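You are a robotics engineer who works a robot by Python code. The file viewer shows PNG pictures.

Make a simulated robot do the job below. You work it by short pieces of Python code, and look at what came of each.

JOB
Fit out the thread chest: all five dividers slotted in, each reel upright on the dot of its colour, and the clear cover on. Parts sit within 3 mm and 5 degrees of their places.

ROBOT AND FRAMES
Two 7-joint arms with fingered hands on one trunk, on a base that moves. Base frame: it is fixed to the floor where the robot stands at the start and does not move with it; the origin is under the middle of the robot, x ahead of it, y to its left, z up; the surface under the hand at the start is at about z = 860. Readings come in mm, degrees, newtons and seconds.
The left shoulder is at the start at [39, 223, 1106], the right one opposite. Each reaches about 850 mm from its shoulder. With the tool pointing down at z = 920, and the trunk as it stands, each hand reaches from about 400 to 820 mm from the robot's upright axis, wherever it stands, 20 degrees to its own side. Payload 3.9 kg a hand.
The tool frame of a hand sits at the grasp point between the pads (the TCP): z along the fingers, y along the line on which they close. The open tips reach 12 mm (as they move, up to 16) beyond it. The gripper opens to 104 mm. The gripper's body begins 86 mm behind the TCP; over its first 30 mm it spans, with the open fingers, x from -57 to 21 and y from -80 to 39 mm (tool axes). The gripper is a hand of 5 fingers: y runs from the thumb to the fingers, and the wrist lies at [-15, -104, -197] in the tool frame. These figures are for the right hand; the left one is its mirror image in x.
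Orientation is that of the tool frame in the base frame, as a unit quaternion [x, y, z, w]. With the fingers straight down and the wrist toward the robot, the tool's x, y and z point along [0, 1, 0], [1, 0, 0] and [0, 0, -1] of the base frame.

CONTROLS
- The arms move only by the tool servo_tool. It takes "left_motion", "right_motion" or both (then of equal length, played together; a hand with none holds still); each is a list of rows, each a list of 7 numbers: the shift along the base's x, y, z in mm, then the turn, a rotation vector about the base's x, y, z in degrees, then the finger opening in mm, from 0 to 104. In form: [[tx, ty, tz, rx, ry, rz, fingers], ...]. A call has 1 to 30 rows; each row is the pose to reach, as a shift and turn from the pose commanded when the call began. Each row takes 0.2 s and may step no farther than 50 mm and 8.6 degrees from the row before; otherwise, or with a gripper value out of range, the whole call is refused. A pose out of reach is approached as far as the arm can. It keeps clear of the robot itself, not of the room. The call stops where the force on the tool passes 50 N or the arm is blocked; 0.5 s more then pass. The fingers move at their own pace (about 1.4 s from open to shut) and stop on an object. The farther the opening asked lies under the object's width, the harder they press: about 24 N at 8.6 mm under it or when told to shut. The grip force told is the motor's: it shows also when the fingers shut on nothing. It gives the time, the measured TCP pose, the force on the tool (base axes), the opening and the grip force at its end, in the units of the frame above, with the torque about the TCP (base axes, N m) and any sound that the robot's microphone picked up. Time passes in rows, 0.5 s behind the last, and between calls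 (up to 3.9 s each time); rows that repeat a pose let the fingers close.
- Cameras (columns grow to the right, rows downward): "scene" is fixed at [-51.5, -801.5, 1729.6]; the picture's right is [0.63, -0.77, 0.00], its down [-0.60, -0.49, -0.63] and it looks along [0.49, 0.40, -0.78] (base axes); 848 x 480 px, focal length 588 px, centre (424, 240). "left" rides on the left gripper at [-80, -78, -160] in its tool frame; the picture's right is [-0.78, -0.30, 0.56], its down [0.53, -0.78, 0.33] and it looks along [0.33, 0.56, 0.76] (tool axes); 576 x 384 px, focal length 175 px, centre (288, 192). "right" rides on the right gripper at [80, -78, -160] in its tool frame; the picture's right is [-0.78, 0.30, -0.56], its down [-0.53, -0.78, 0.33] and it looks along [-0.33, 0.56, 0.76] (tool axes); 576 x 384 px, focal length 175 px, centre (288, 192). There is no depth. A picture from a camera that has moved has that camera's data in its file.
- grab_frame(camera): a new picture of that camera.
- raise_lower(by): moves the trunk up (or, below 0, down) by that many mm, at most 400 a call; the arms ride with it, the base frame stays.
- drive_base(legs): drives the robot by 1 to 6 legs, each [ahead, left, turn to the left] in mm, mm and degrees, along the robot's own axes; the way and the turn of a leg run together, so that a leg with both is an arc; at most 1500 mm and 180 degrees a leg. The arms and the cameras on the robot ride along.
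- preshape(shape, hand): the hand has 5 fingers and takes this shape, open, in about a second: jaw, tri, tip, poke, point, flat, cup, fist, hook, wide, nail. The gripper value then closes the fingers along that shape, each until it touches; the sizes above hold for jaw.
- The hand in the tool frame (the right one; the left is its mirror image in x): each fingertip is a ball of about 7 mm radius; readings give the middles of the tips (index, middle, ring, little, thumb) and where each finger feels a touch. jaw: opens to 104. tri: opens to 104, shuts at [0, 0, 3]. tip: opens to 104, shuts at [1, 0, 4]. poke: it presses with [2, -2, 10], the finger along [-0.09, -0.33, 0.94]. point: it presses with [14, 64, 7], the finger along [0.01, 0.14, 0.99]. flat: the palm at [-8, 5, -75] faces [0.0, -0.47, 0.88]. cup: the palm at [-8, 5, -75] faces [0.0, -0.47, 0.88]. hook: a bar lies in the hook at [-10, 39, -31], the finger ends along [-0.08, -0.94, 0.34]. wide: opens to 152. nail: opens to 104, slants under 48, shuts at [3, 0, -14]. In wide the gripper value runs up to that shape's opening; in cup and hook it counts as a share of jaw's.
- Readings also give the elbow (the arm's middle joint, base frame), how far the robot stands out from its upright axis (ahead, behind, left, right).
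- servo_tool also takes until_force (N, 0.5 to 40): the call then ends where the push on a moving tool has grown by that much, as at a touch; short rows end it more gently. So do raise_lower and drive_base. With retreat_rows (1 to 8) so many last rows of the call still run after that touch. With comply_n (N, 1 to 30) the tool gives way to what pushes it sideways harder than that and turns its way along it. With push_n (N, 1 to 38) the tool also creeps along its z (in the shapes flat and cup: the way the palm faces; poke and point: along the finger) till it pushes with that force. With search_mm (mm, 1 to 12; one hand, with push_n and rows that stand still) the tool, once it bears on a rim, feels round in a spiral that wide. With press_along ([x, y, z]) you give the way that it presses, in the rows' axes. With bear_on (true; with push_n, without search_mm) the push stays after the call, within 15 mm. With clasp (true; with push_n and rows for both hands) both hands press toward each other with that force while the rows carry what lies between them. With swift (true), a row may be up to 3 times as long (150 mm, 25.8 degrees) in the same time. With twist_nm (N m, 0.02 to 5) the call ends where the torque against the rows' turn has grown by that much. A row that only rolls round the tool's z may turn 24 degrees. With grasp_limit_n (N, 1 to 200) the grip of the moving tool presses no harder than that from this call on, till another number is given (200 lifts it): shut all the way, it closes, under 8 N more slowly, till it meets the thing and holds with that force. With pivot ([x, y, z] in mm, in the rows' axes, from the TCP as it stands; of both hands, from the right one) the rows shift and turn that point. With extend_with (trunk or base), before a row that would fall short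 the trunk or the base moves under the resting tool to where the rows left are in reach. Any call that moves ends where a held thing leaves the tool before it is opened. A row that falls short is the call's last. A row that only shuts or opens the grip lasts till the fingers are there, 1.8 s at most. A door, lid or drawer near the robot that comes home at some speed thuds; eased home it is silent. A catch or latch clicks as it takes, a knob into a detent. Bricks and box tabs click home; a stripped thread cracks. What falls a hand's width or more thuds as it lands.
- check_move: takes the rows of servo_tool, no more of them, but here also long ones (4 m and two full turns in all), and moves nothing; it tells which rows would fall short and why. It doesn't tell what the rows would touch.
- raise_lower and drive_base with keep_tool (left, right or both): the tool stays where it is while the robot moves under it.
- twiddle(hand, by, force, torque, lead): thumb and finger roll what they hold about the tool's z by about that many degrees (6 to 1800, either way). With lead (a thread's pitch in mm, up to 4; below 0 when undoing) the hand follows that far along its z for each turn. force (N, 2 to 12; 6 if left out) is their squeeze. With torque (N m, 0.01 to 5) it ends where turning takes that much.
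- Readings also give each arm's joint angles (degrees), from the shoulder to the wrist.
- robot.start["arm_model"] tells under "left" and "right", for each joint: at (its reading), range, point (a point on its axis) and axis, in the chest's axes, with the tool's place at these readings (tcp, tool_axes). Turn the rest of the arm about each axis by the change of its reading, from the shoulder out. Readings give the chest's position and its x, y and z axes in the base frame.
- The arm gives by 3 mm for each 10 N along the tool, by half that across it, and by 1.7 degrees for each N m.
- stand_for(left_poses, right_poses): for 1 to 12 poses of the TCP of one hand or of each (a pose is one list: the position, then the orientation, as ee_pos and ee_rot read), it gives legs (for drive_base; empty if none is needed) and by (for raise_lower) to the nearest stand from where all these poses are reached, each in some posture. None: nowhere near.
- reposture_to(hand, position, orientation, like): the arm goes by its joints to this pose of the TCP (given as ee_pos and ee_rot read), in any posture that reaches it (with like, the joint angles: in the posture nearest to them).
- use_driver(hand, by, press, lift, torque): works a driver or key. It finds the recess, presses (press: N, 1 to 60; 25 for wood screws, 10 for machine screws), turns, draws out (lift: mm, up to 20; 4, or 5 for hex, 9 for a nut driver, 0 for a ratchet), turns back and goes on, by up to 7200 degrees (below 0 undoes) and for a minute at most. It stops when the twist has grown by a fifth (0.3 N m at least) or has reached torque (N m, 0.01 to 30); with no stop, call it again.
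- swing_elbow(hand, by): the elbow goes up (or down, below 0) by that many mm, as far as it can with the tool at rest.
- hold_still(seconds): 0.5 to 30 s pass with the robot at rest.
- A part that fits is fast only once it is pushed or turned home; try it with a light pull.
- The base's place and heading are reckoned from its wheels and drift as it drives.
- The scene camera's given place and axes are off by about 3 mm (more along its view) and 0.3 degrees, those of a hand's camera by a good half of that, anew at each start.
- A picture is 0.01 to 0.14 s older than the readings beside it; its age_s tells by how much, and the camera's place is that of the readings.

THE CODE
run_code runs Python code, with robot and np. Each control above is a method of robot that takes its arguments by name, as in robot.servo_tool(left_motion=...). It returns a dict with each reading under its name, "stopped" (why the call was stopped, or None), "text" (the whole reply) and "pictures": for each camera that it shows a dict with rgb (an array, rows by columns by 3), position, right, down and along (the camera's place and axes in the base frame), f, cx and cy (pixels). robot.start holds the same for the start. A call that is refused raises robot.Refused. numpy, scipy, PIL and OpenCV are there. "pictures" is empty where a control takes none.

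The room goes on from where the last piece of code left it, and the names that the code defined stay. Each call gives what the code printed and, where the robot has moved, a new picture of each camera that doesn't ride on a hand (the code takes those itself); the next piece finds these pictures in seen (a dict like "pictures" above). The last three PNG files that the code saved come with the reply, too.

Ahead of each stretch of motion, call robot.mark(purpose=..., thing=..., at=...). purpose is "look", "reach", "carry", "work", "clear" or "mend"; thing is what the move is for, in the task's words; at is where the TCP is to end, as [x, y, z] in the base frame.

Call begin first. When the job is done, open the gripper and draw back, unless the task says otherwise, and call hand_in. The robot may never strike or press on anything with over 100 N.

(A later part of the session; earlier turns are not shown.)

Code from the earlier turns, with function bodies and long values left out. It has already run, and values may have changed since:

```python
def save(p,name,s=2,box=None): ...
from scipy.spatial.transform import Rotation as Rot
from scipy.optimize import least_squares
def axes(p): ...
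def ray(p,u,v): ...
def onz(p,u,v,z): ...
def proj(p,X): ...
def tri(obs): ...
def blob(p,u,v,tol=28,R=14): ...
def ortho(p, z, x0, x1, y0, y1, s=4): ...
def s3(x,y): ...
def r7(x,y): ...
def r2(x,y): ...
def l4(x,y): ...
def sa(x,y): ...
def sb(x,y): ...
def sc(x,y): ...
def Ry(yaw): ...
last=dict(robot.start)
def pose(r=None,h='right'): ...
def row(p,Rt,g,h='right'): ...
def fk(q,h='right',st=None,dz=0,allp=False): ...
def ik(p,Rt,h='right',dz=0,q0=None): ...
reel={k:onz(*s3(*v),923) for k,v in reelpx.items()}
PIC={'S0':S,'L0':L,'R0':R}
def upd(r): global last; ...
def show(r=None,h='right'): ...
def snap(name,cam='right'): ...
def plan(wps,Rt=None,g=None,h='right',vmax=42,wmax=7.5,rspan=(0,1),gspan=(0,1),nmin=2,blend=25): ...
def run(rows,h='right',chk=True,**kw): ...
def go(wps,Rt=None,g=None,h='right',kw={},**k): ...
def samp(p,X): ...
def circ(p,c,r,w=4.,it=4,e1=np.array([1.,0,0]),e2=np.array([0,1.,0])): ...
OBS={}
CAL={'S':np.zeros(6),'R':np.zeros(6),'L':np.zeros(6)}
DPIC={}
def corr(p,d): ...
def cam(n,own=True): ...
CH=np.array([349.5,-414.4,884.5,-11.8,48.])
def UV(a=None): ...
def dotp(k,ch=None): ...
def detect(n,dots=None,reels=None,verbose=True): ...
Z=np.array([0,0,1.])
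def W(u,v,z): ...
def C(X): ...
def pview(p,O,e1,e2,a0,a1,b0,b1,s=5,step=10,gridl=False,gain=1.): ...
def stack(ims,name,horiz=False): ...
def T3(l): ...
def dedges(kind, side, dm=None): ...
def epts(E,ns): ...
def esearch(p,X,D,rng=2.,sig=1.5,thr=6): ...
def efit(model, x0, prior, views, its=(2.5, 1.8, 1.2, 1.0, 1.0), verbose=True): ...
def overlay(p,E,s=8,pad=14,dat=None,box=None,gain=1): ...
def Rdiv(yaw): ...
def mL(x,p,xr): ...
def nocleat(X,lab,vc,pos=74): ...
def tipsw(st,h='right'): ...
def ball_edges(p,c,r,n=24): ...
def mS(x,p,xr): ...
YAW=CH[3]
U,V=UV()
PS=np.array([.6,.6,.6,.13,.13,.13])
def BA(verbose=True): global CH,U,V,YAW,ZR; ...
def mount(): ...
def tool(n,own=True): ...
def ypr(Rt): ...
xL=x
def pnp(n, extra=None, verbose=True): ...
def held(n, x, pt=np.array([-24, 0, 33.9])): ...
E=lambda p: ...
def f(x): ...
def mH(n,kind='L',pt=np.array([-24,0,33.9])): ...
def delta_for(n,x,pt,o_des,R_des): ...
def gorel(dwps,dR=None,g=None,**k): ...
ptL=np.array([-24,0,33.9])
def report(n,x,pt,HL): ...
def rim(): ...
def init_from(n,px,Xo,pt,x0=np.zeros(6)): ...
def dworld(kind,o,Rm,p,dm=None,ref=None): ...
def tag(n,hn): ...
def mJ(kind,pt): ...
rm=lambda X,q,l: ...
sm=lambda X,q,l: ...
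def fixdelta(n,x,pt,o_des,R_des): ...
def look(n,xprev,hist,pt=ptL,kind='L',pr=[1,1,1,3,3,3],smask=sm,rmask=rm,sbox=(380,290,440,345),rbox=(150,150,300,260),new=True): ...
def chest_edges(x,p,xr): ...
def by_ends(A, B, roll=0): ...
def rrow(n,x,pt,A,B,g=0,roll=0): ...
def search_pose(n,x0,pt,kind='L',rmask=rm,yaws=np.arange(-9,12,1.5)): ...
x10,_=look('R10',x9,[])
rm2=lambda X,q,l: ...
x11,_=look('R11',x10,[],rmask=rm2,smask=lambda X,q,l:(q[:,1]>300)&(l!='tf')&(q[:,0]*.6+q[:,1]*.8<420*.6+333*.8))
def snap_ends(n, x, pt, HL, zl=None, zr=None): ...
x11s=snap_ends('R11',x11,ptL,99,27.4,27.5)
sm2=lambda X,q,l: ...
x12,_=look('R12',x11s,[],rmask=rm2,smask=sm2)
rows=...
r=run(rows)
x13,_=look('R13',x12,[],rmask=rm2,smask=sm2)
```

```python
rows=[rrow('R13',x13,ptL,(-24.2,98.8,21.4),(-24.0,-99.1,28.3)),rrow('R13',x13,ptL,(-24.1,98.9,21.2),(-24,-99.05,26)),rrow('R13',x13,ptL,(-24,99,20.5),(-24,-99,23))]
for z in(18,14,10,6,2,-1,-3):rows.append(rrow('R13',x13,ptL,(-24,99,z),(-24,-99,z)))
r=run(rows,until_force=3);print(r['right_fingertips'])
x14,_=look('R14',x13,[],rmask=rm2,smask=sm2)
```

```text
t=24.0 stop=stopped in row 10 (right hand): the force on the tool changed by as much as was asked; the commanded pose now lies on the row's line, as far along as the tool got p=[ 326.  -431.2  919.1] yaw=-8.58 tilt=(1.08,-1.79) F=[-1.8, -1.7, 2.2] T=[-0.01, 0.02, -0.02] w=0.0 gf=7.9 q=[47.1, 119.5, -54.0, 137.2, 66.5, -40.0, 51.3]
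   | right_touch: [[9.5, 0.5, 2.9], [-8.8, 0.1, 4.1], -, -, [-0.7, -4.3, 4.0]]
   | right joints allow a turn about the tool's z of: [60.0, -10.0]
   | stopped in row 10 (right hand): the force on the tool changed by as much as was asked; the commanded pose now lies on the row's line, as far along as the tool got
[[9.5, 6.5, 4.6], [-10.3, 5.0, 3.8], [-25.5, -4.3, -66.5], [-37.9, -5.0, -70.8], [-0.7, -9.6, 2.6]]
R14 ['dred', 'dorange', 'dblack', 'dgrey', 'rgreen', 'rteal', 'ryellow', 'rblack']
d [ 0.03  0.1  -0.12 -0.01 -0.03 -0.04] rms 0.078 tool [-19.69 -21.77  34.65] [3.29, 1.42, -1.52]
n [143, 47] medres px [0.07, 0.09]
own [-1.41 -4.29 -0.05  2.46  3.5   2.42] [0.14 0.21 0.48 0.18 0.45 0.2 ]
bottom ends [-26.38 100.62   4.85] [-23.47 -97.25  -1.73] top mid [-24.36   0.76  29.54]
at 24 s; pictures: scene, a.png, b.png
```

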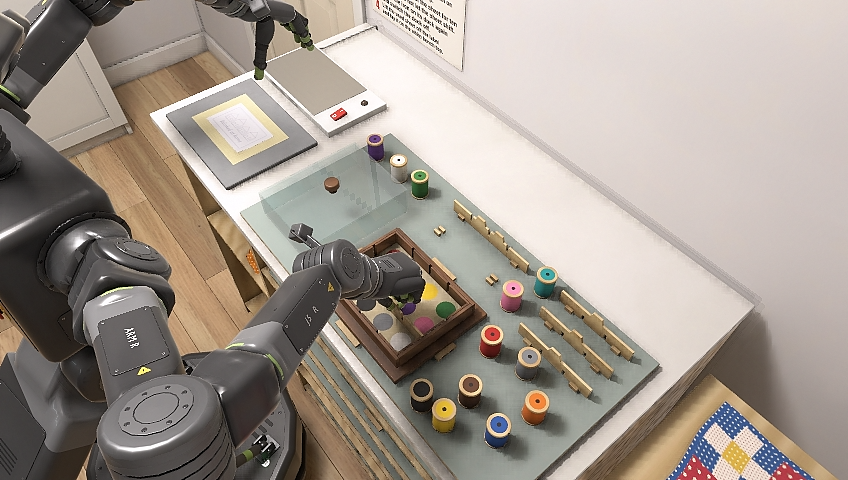

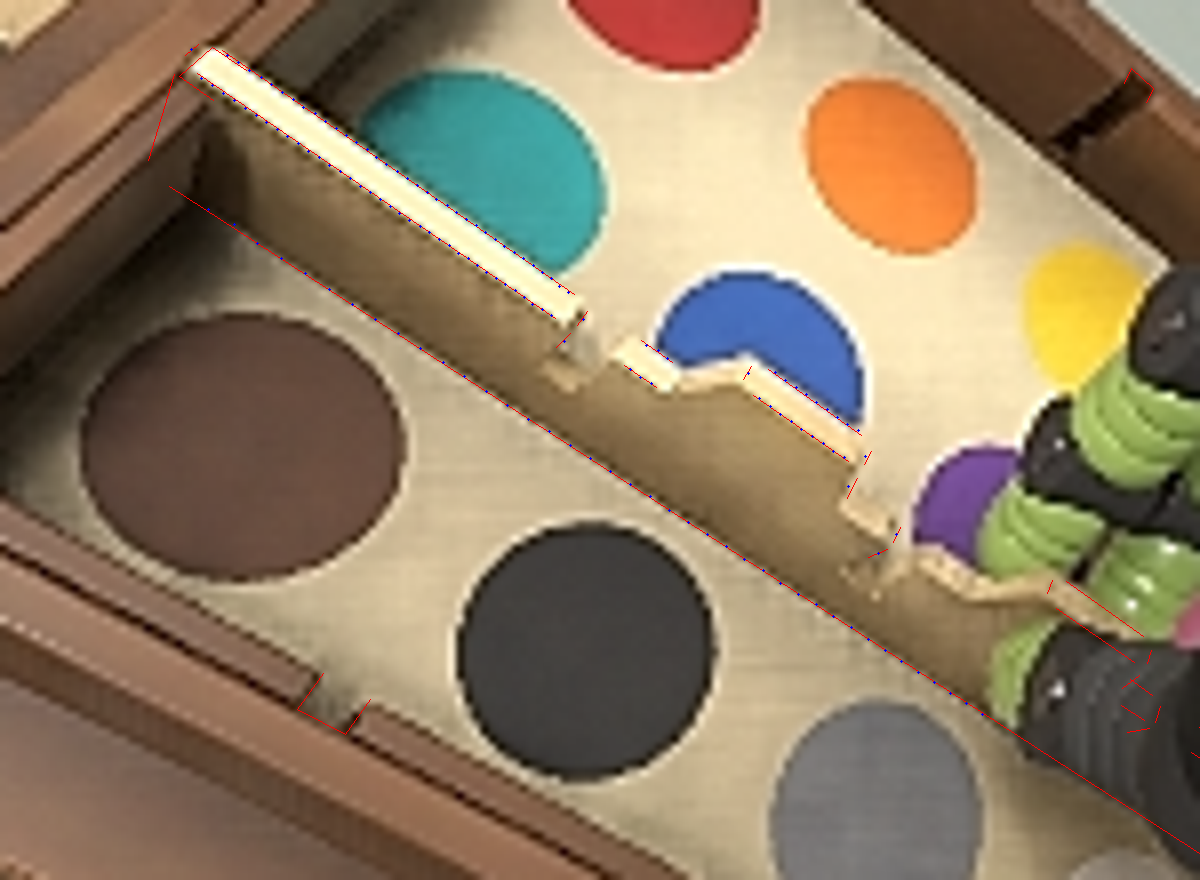

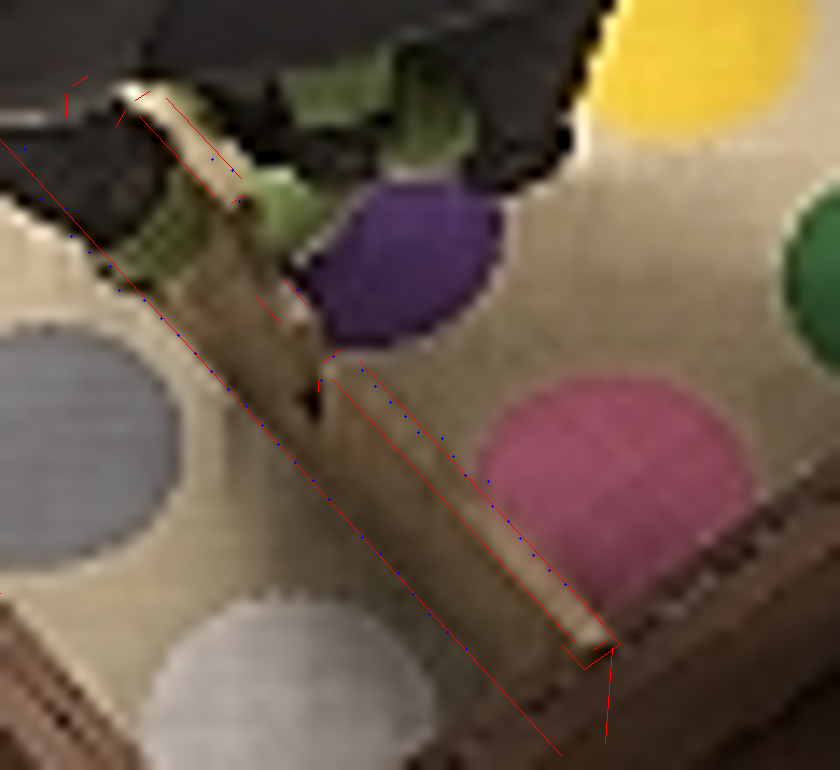

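```python
def vplan(n,wps,Rt,g,pre=[],**k):
    # plan in the frame of the pictures: shifts are taken from where picture n shows the tool to be
    tp,tR=tool(n);p0,Rc=pose()
    rows=plan([np.array(w)-tp+p0 for w in wps],Rt*tR.inv()*Rc,g,**k)
    return rows
g2=W(xL[3],-24+.3,22)
robot.mark(purpose='clear',thing='first long divider',at=W(-20,-22,60).round().tolist())
tp,tR=tool('R14')
run([[0,0,0,0,0,0,14],[0,0,1,0,0,0,24],[0,0,8,0,0,0,24],[0,0,22,0,0,0,24]]);snap('R15');snap('S15','scene');pnp('R15')
robot.mark(purpose='reach',thing='second long divider',at=g2.round().tolist())
r=run(vplan('R15',[W(10,-22,72),g2+[0,0,42],g2],Ry(YAW),24,vmax=42,rspan=(0,.6),blend=22))
snap('R16');snap('S16','scene');pnp('R16')
p=cam('R15');E1=lambda p:dworld('L',W(-24,0,-.6),Rdiv(0),p)
overlay(p,E1(p)+rim(),7,box=(150,130,330,290)).save('a.png')
p=cam('S16');overlay(p,E1(p)+rim(),8,box=(330,230,480,370)).save('b.png')
p=cam('R16');tp,tR=tool('R16');tw_=tp+tR.apply(np.array(last['right_fingertips']));print(C(tw_))
overlay(p,dworld('L',W(xL[3],xL[4],xL[6]),Rdiv(xL[5]),p)+sum([ball_edges(p,tw_[i],7) for i in(0,1,4)],[]),7).save('c.png')
```

```text
t=26.1 stop=None p=[ 327.  -432.9  942.2] yaw=-8.58 tilt=(1.08,-1.79) F=[0.0, -0.2, 0.1] T=[-0.04, 0.04, 0.02] w=22.1 gf=0.1 q=[47.1, 121.5, -50.0, 136.7, 73.3, -41.0, 47.4]
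   | right joints allow a turn about the tool's z of: [60.0, -140.0]
R15 ['dred', 'dorange', 'dblue', 'dpurple', 'dbrown', 'dblack', 'dgrey', 'rgreen', 'ryellow', 'rblack']
d [-0.11 -1.21  0.41 -0.01 -0.05  0.06] rms 0.066 tool [-19.02 -21.71  56.19] [3.33, 1.42, -1.43]
t=29.1 stop=None p=[ 555.3 -483.   908.7] yaw=-11.93 tilt=(-0.23,0.11) F=[-0.2, 0.5, 0.6] T=[-0.01, 0.0, -0.01] w=22.2 gf=0.1 q=[50.8, 62.2, -25.8, 87.9, 54.9, -76.5, 21.5]
   | right joints allow a turn about the tool's z of: [140.0, -90.0]
R16 ['rpink']
d [ 1.01 -0.41  0.02  0.06  0.12 -0.12] rms 0.017 tool [214.03 -25.23  22.78] [0.06, -0.22, 0.01]
[[233.3 -16.4  18.3]
 [232.9 -34.8  18.7]
 [207.  -50.   78.5]
 [206.3 -61.9  84.5]
 [194.1 -24.9  20. ]]
at 29 s; pictures: scene, a.png, b.png, c.png
```

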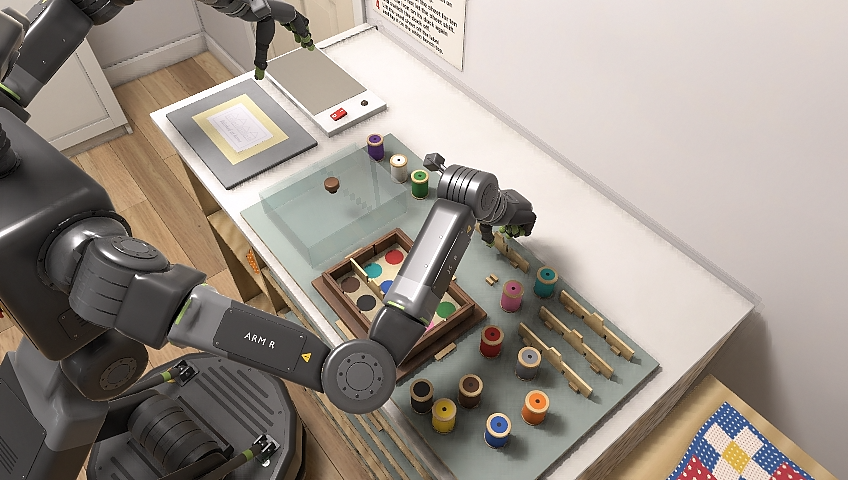

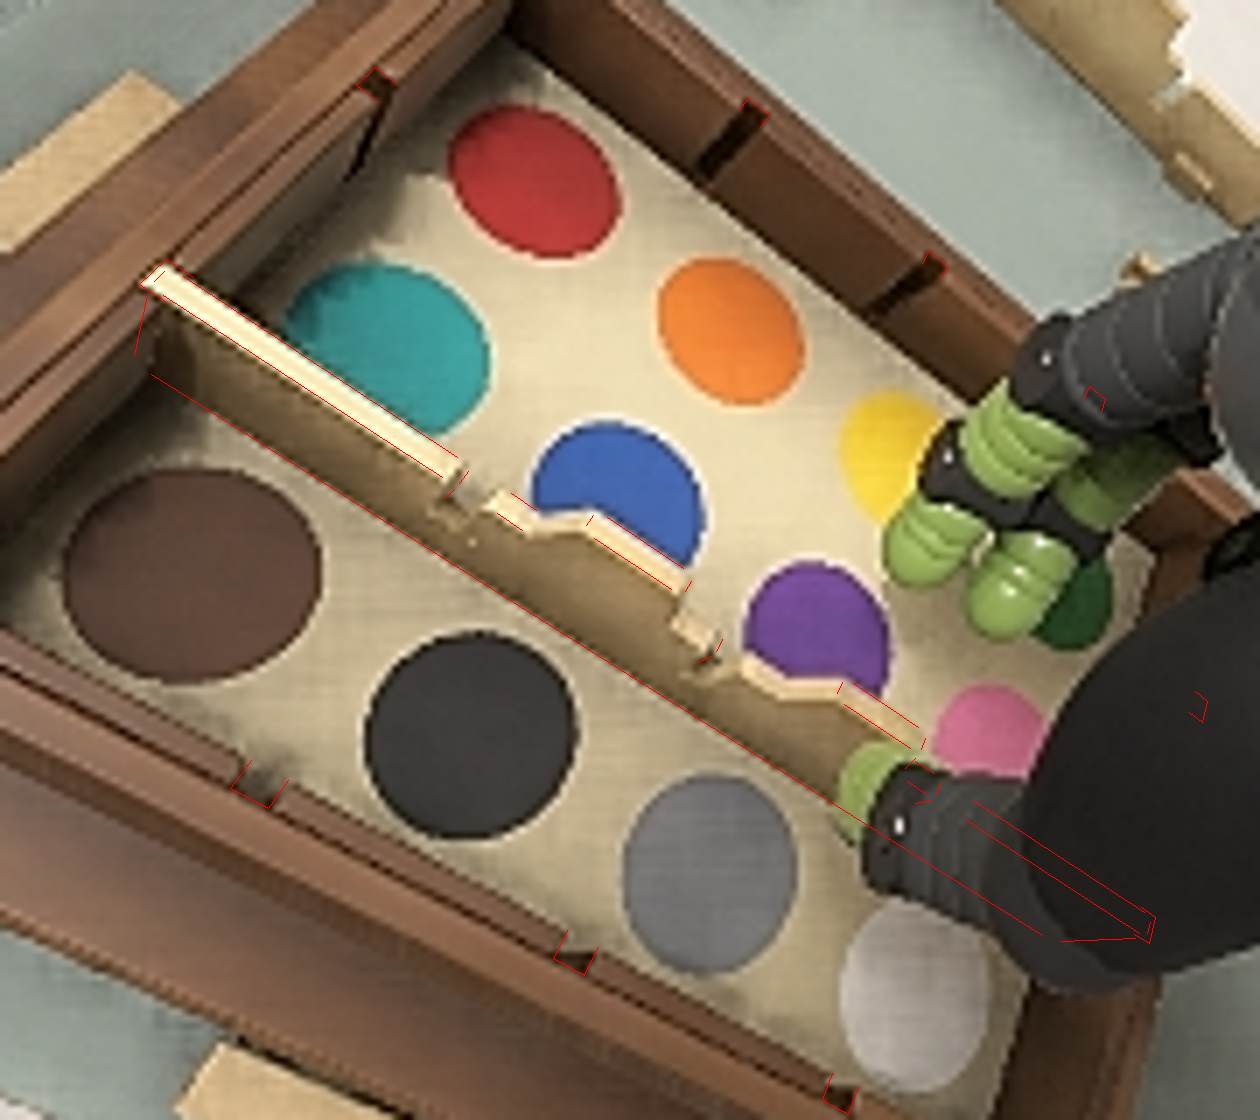

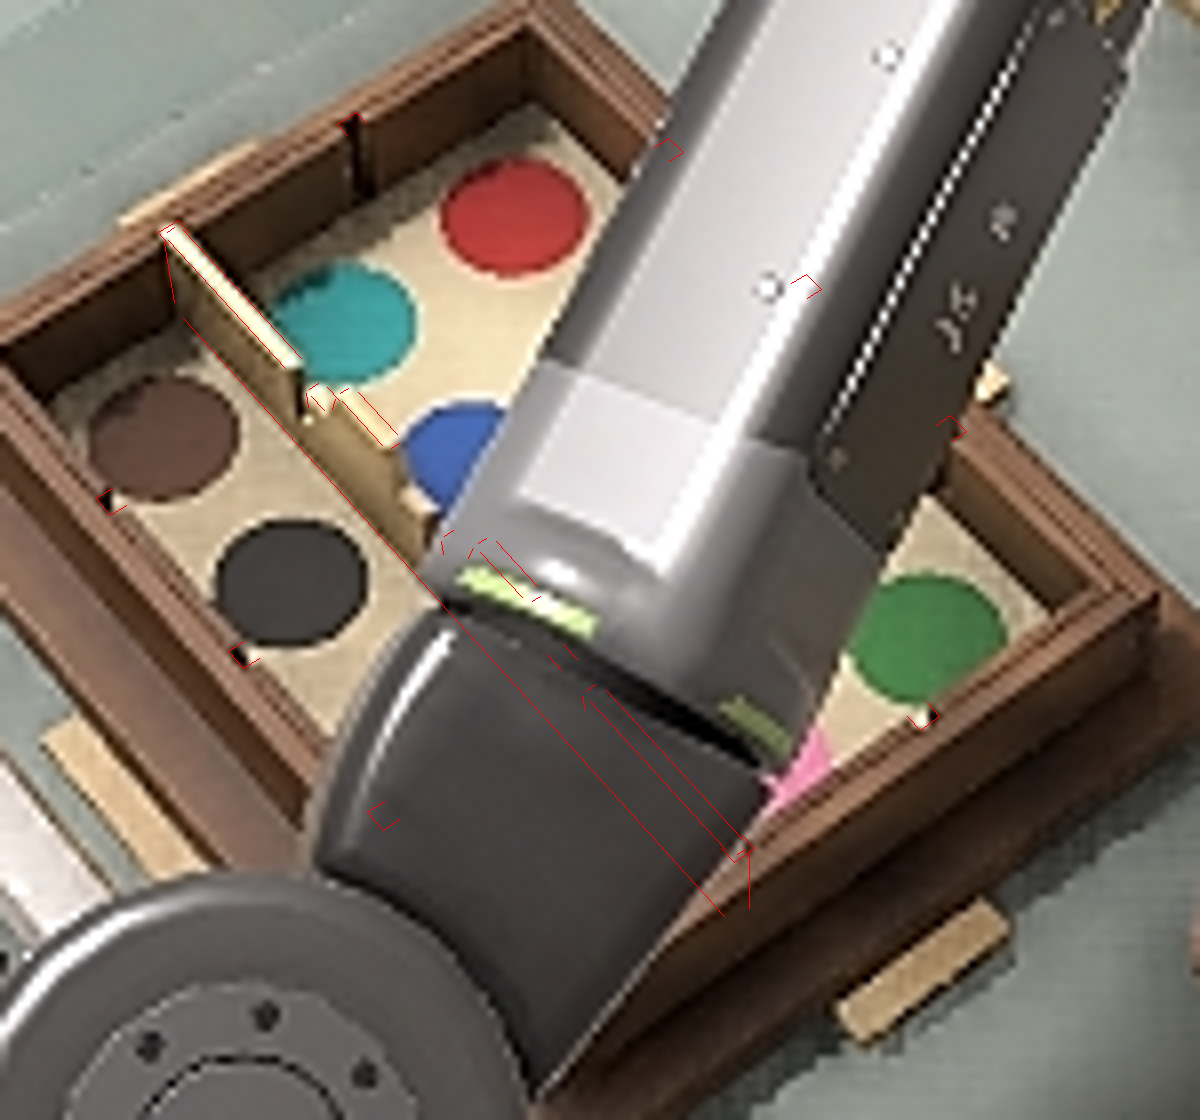

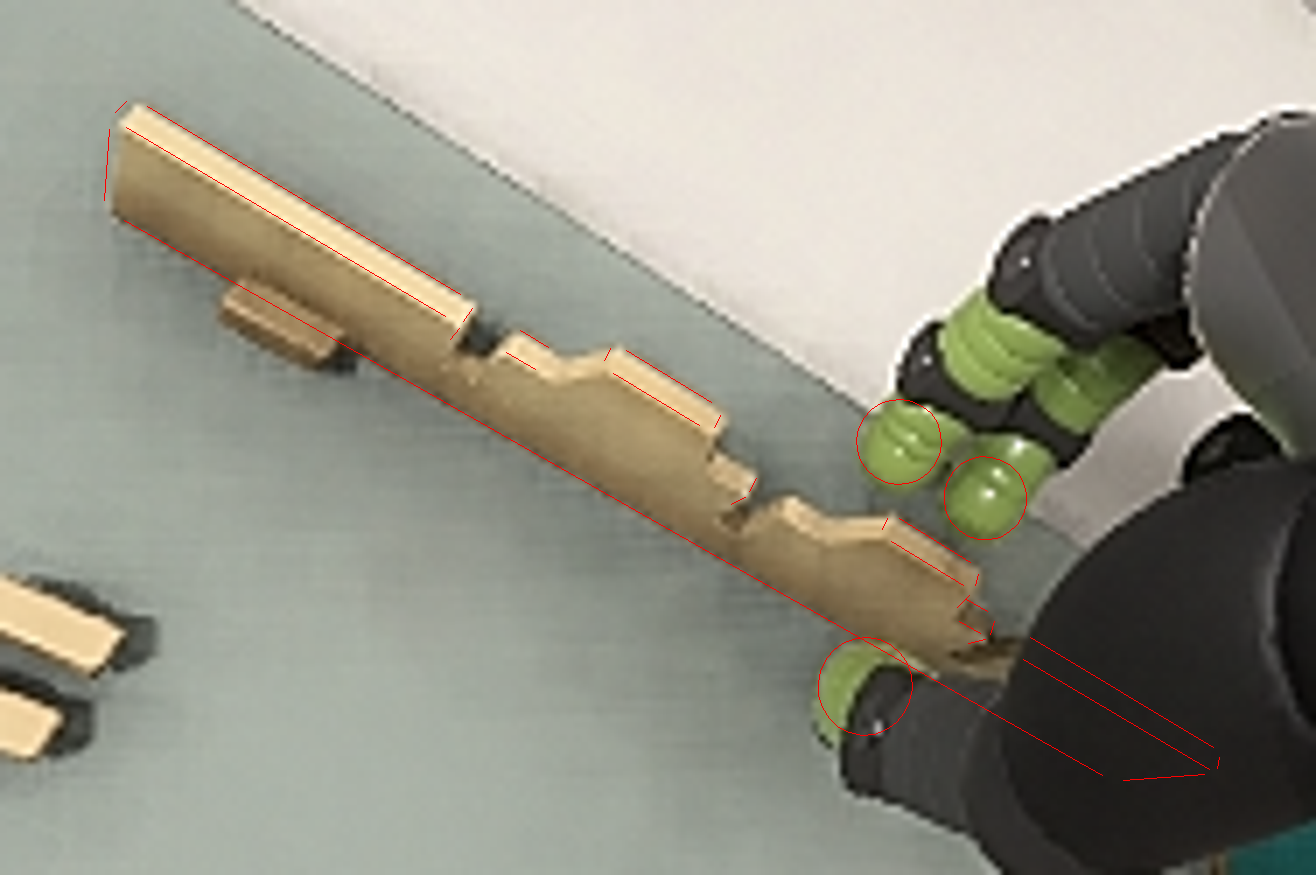

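```python
def mSeat(kind,u0,v0,yaw0):
    def m(x,p,xr):
        Rm=Rdiv(yaw0+x[2])@Rot.from_euler('xy',[x[3],x[5]],degrees=True).as_matrix()
        return dworld(kind,W(u0+x[0],v0+x[1],-.6+x[4]),Rm,p)
    return m
m=mSeat('L',-24,0,0)
inb=lambda X,l:~((np.abs(C(X)[:,1])>90)&(C(X)[:,2]<26))
for views in([(cam('R15'),lambda X,q,l:(q[:,0]<280)&inb(X,l)&~((l=='bot')&(q[:,0]>262)))],[(cam('S16'),lambda X,q,l:(q[:,0]<383)&inb(X,l))]):
    x,sd_,dat=efit(m,np.zeros(6),[1,1,.4,2,.05,.02],views,its=(1.5,1.2,1,1))
    with np.printoptions(precision=2):print(x,sd_)
p=cam('R15');ims=[pview(p,W(0,0,27.4),-V,U,a-14,a+14,-38,-10,14,step=2,gain=1.2) for a in(-96,-48,0)]
stack(ims,'a.png',True)
# hand against the second divider
def camfit(n,E,mask,its=(2.5,1.8,1.2,1,1),usedots=True):
    d=DPIC.get(n,np.zeros(6)).copy()
    l=[(k[1],o) for k,o in OBS.items() if k[0]==n] if usedots else []
    if l:Xd=np.array([dotp(k[1:]) if k[0]=='d' else reel[k[1:]] for k,o in l]);O=np.array([o for k,o in l])
    for rg in its:
        p=corr(PIC[n],CAL[n[0]]+d);Ee=E(p);ns=[min(60,max(1,int(np.linalg.norm(proj(p,a)-proj(p,b))/1.5))) for a,b,_,_ in Ee]
        X=epts(Ee,ns);D=np.concatenate([np.tile((np.array(b)-a)/np.linalg.norm(np.array(b)-a),(k,1)) for (a,b,_,_),k in zip(Ee,ns)]);lab=np.concatenate([[e[2]]*k for e,k in zip(Ee,ns)])
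        q,nn,ok=esearch(p,X,D,rg,rg*.7);ok&=mask(X,proj(p,X),lab)
        def f(d):
            p=corr(PIC[n],CAL[n[0]]+d)
            return np.r_[((proj(p,X)-q)*nn).sum(1)[ok]/.4,((proj(p,Xd)-O[:,:2])/O[:,2:]).ravel() if l else [],d/PS]
        d=least_squares(f,d,loss='cauchy',f_scale=1.5).x
    DPIC[n]=d
    with np.printoptions(precision=2):print('d',d,'n',ok.sum(),'tool',C(tool(n)[0]),ypr(tool(n)[1]))
camfit('R16',lambda p:dworld('L',W(xL[3],xL[4],xL[6]),Rdiv(xL[5]),p),lambda X,q,l:(q[:,0]<300)&nocleat(X,l,0)&~((l=='bot')&(q[:,0]>268)))
```

```text
n [141] medres px [0.1]
[-0.08  1.12  0.03 -0.16  0.   -0.  ] [0.1  0.17 0.06 0.16 0.05 0.02]
n [70] medres px [0.07]
[-0.18  0.59 -0.19 -0.69  0.   -0.  ] [0.24 0.37 0.19 0.36 0.05 0.02]
d [ 1.1  -1.12 -1.06  0.08  0.01 -0.07] n 155 tool [213.96 -24.23  23.7 ] [0.07, -0.25, 0.13]
at 29 s; pictures: a.png
```

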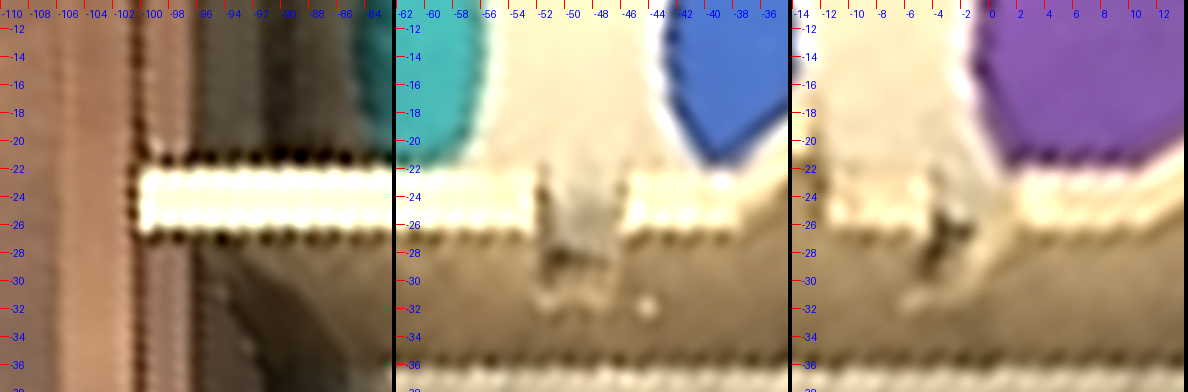

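```python
d=2.5*U+.7*V-1.5*Z
r=run([[*d,0,0,0,12],[*d,0,0,0,0],[*d,0,0,0,0],[*d,0,0,0,0]],grasp_limit_n=8);print(r['right_fingertips'])
robot.mark(purpose='carry',thing='second long divider',at=W(26,-23,34).round().tolist())
r=run([[0,0,4,0,0,0,0],[0,0,14,0,0,0,0],[0,0,32,0,0,0,0],[*(-6*U+50*Z),0,0,0,0],[*(-24*U+60*Z),0,0,0,0],[*(-50*U+62*Z),0,0,0,0],[*(-68*U+62*Z),0,0,0,0]]);print(r['right_fingertips'])
snap('R17');snap('S17','scene');snap('L17','left');DPIC['L17']=DPIC['L0'];pnp('R17')
x0=search_pose('R17',np.array([-1,-2.5,0]),ptL);print(x0)
x17,_=look('R17',x0,[],new=False,pr=[2,2,2,5,5,5],smask=lambda X,q,l:(q[:,1]>243)&(l!='tf'),sbox=(455,215,525,295),rbox=(150,130,300,260))
```

```text
t=30.8 stop=None p=[ 556.8 -483.2  907.6] yaw=-11.93 tilt=(-0.23,0.11) F=[0.8, 0.3, -0.6] T=[-0.02, -0.01, -0.03] w=0.0 gf=8.2 q=[51.1, 61.7, -26.1, 87.4, 54.6, -76.4, 21.3]
   | right_mean force: [0.31, -0.2, 0.2]
   | right_touch: [[8.9, 0.6, 3.8], [-8.2, 1.2, 3.8], -, -, [-0.4, -2.6, 2.3]]
   | right joints allow a turn about the tool's z of: [130.0, -90.0]
[[9.2, 5.7, 3.4], [-8.1, 5.4, 4.3], [-25.1, -6.9, -61.1], [-36.0, -7.7, -65.9], [-0.4, -7.2, 3.2]]
t=32.8 stop=None p=[ 489.5 -469.1  969. ] yaw=-11.93 tilt=(-0.14,0.18) F=[-0.1, -0.4, -0.8] T=[-0.01, 0.03, 0.02] w=0.0 gf=7.9 q=[48.7, 74.8, -21.9, 103.2, 64.7, -81.8, 29.4]
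   | right_touch: [[9.1, 1.2, 3.8], [-8.3, 1.5, 3.9], -, -, [0.0, -3.2, 2.9]]
   | right joints allow a turn about the tool's z of: [160.0, -110.0]
[[9.2, 5.7, 3.4], [-8.1, 5.4, 4.3], [-24.9, -5.0, -65.3], [-36.4, -5.2, -69.9], [-0.4, -7.2, 3.2]]
R17 ['dred', 'dorange', 'dyellow', 'dgreen', 'dteal', 'dblue', 'dpurple', 'rwhite', 'rgreen', 'rred', 'rgrey']
d [-0.47 -0.33 -1.14  0.05  0.11 -0.07] rms 0.037 tool [147.29 -23.66  84.19] [-0.03, -0.17, 0.03]
[-1.  -2.5  0.   4.   1.  -0.7]
R17 ['dred', 'dorange', 'dyellow', 'dgreen', 'dteal', 'dblue', 'dpurple', 'rwhite', 'rgreen', 'rred', 'rgrey']
d [-0.47 -0.33 -1.14  0.05  0.11 -0.07] rms 0.037 tool [147.29 -23.66  84.19] [-0.03, -0.17, 0.03]
n [146, 50] medres px [0.07, 0.07]
own [-0.44 -2.45  0.63  0.05 -0.93 -0.01] [0.19 0.31 0.58 0.17 0.27 0.14]
bottom ends [144.75  98.36  47.73] [144.69 -99.62  50.85] top mid [144.82  -0.19  77.29]
at 33 s; pictures: scene, a.png, b.png
```

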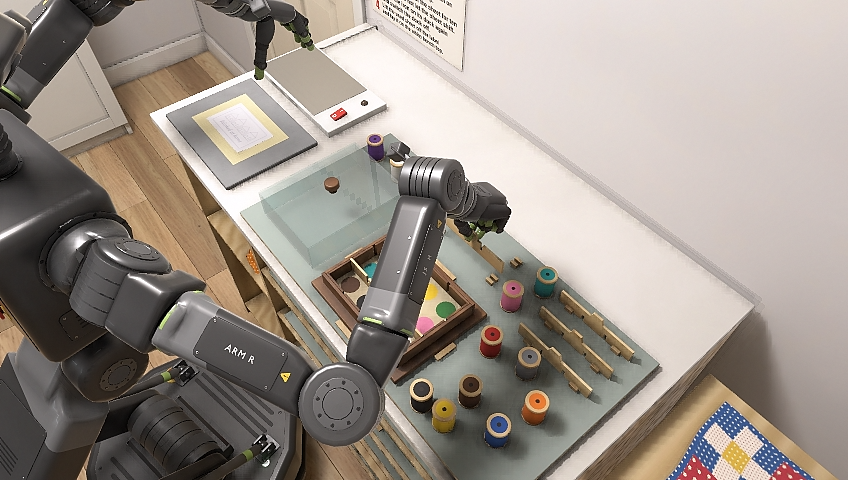

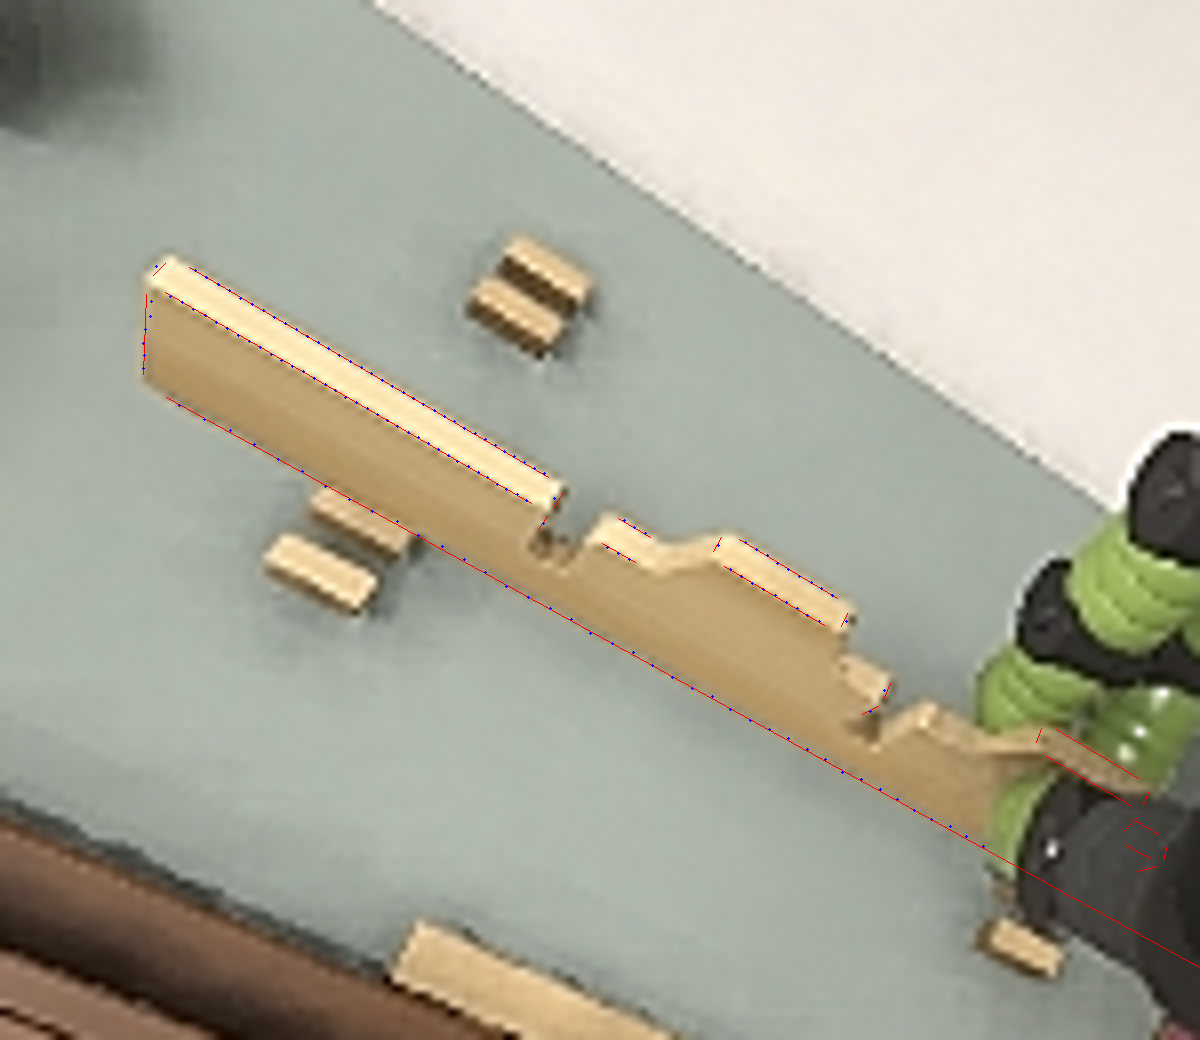

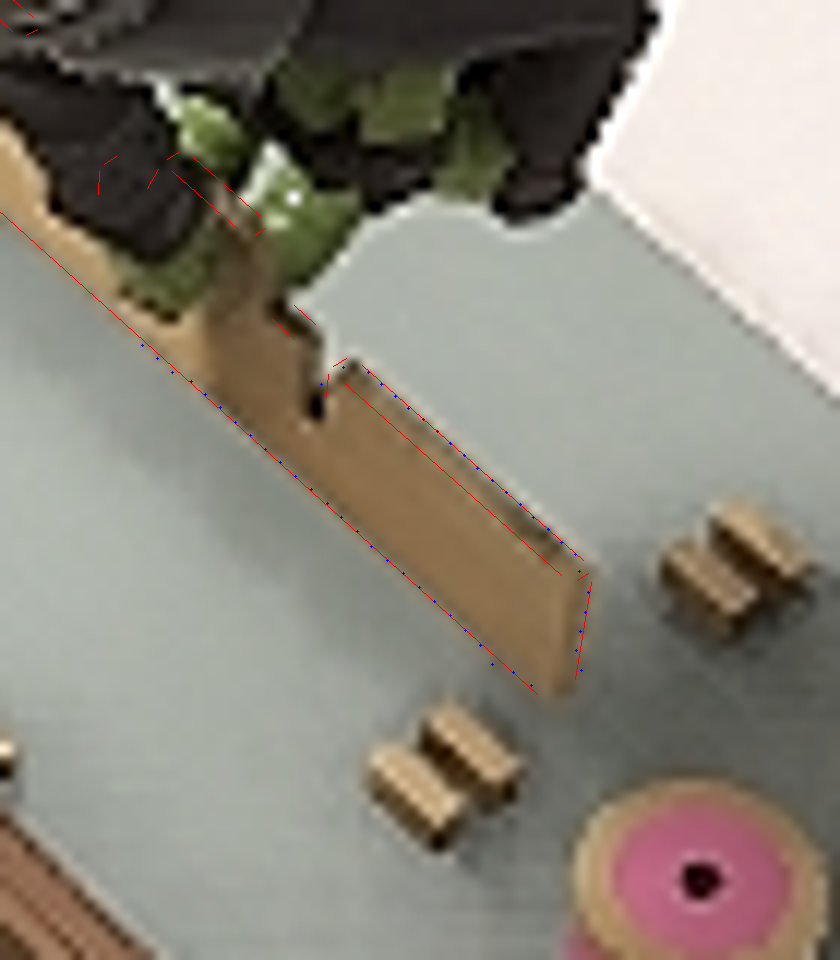

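```python
d,dR=delta_for('R17',x17,ptL,*by_ends((24,99,32),(24,-99,35.5)))
r=gorel([d*[.85,.85,0]+[0,0,-3],d],dR,vmax=36,blend=14);print(r['right_fingertips'])
sm3=lambda X,q,l:(q[:,1]>281)&(l!='tf')&(C(X)[:,1]<-40)
x18,_=look('R18',x17,[],rmask=rm2,smask=sm3,sbox=(395,265,465,330))
```

```text
t=34.7 stop=None p=[ 373.2 -440.9  953.9] yaw=-11.93 tilt=(-0.02,-0.16) F=[0.3, -0.6, -1.1] T=[0.0, 0.0, 0.02] w=0.0 gf=8.3 q=[39.9, 113.2, -37.3, 128.0, 77.5, -49.3, 47.2]
   | right_touch: [[9.2, 0.8, 3.5], [-9.8, 0.7, 3.9], -, -, [-0.1, -3.0, 3.4]]
   | right joints allow a turn about the tool's z of: [50.0, -130.0]
[[9.2, 5.7, 3.4], [-8.8, 6.1, 3.8], [-25.3, -4.1, -65.7], [-36.4, -5.2, -69.9], [-0.4, -7.2, 3.2]]
R18 ['dteal', 'dblue', 'dpurple', 'dpink', 'dbrown', 'dblack', 'dgrey', 'dwhite', 'rwhite', 'rgreen', 'rbrown', 'rblue', 'rblack']
d [ 0.13 -0.64  0.01  0.04  0.09  0.06] rms 0.062 tool [ 27.6  -21.88  68.18] [-0.02, 0.05, -0.21]
n [147, 41] medres px [0.1, 0.07]
own [-0.75 -1.92  0.79  1.45  0.44 -0.59] [0.17 0.25 0.53 0.18 0.25 0.12]
bottom ends [ 23.65 100.49  34.  ] [ 25.59 -97.5   33.19] top mid [25.31  1.39 61.58]
at 35 s; pictures: scene, a.png, b.png
```

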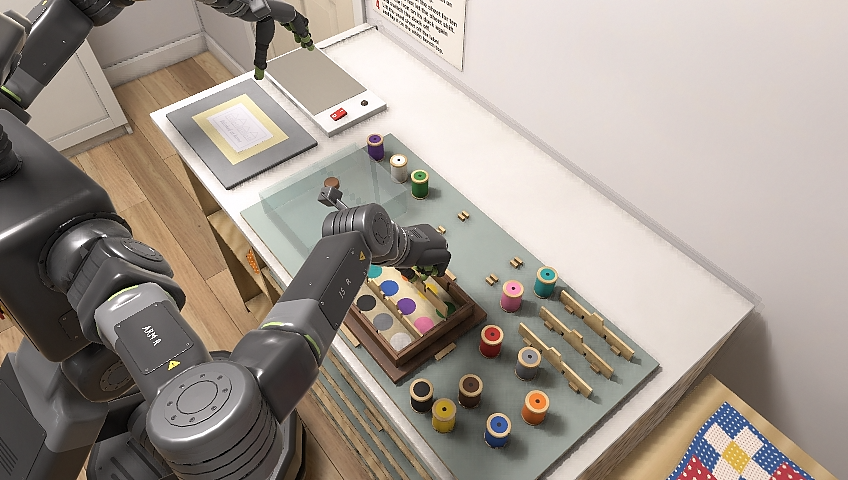

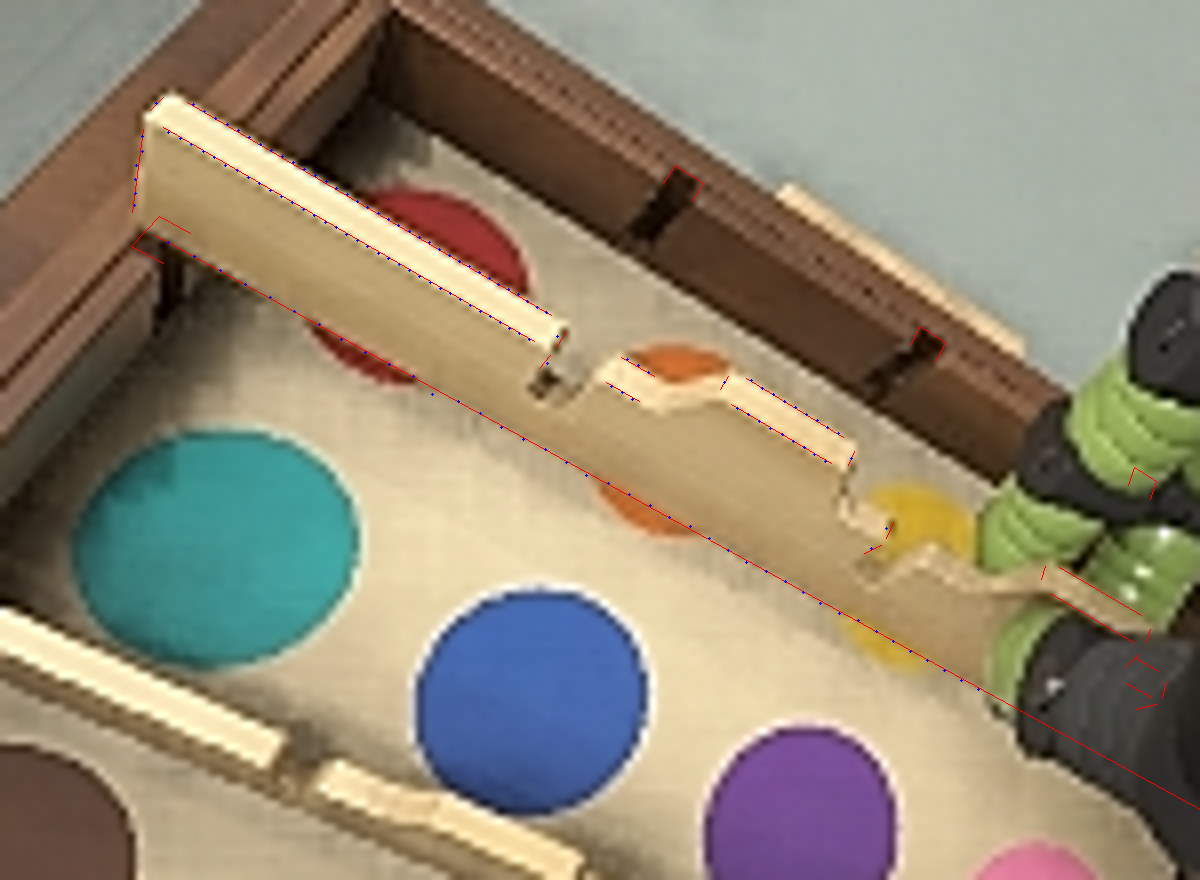

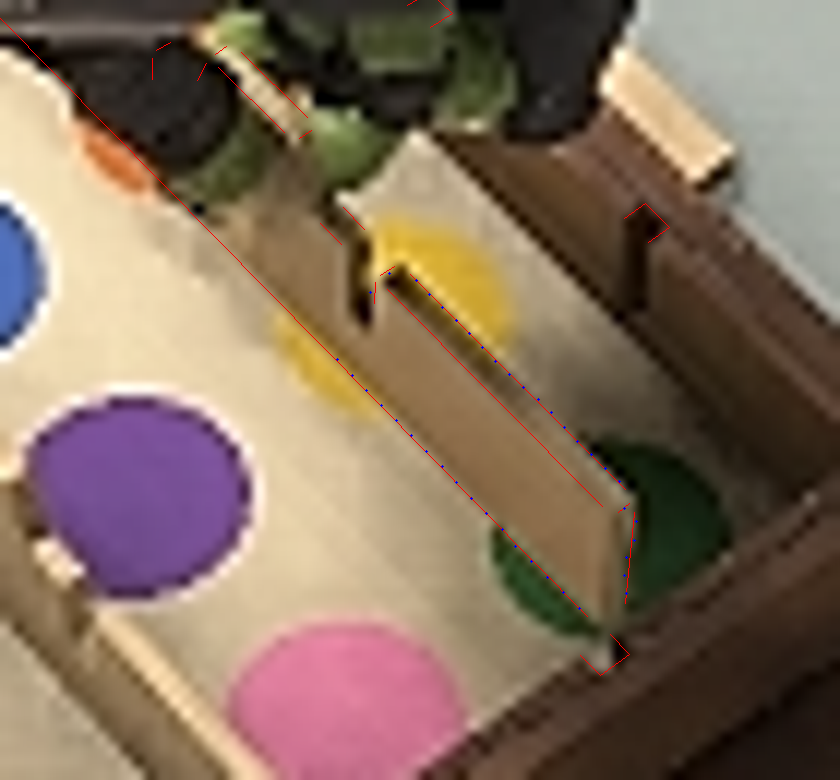

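```python
xs=snap_ends('R18',x18,ptL,99,33.2,None);report('R18',xs,ptL,99)
robot.mark(purpose='work',thing='second long divider',at=W(26,-23,34).round().tolist())
rows=[rrow('R18',xs,ptL,(24,99,31),(24.6,-99,33.3)),rrow('R18',xs,ptL,(24,98.8,28.5),(24.1,-99.2,33)),rrow('R18',xs,ptL,(24,98.8,26),(24,-99.2,31.5)),rrow('R18',xs,ptL,(24,98.8,23.5),(24,-99.2,30))]
r=run(rows);print(r['right_fingertips'])
x19,_=look('R19',xs,[],rmask=rm2,smask=sm3,sbox=(395,265,465,330))
```

```text
bottom ends [ 23.95 100.58  33.2 ] [ 25.59 -97.41  33.19] top mid [25.46  1.59 61.18]
t=35.8 stop=None p=[ 369.1 -442.6  947.9] yaw=-12.16 tilt=(0.94,-1.89) F=[-0.5, -0.1, -0.4] T=[0.01, 0.0, -0.01] w=0.0 gf=7.5 q=[40.1, 113.7, -39.2, 130.0, 72.5, -48.3, 50.8]
   | right_touch: [[8.1, 1.7, 3.8], [-9.3, 1.4, 4.3], -, -, [-0.2, -3.5, 2.7]]
   | right joints allow a turn about the tool's z of: [50.0, -130.0]
[[9.2, 5.7, 3.4], [-8.8, 6.1, 3.8], [-25.3, -4.1, -65.7], [-36.4, -5.2, -69.9], [-0.4, -7.2, 3.2]]
R19 ['dteal', 'dblue', 'dpurple', 'dpink', 'dblack', 'dgrey', 'dwhite', 'rwhite', 'rgreen', 'rbrown', 'rblue', 'rblack']
d [ 0.06 -0.16  0.   -0.06  0.09 -0.02] rms 0.084 tool [ 25.19 -23.02  62.02] [-0.25, 1.54, -1.7]
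n [147, 43] medres px [0.1, 0.1]
own [-0.65 -1.75  0.94  1.5   0.45 -0.3 ] [0.16 0.21 0.48 0.18 0.26 0.11]
bottom ends [23.48 98.54 24.48] [ 23.5  -99.41  28.8 ] top mid [23.47  0.17 54.63]
at 36 s; pictures: scene, a.png, b.png
```

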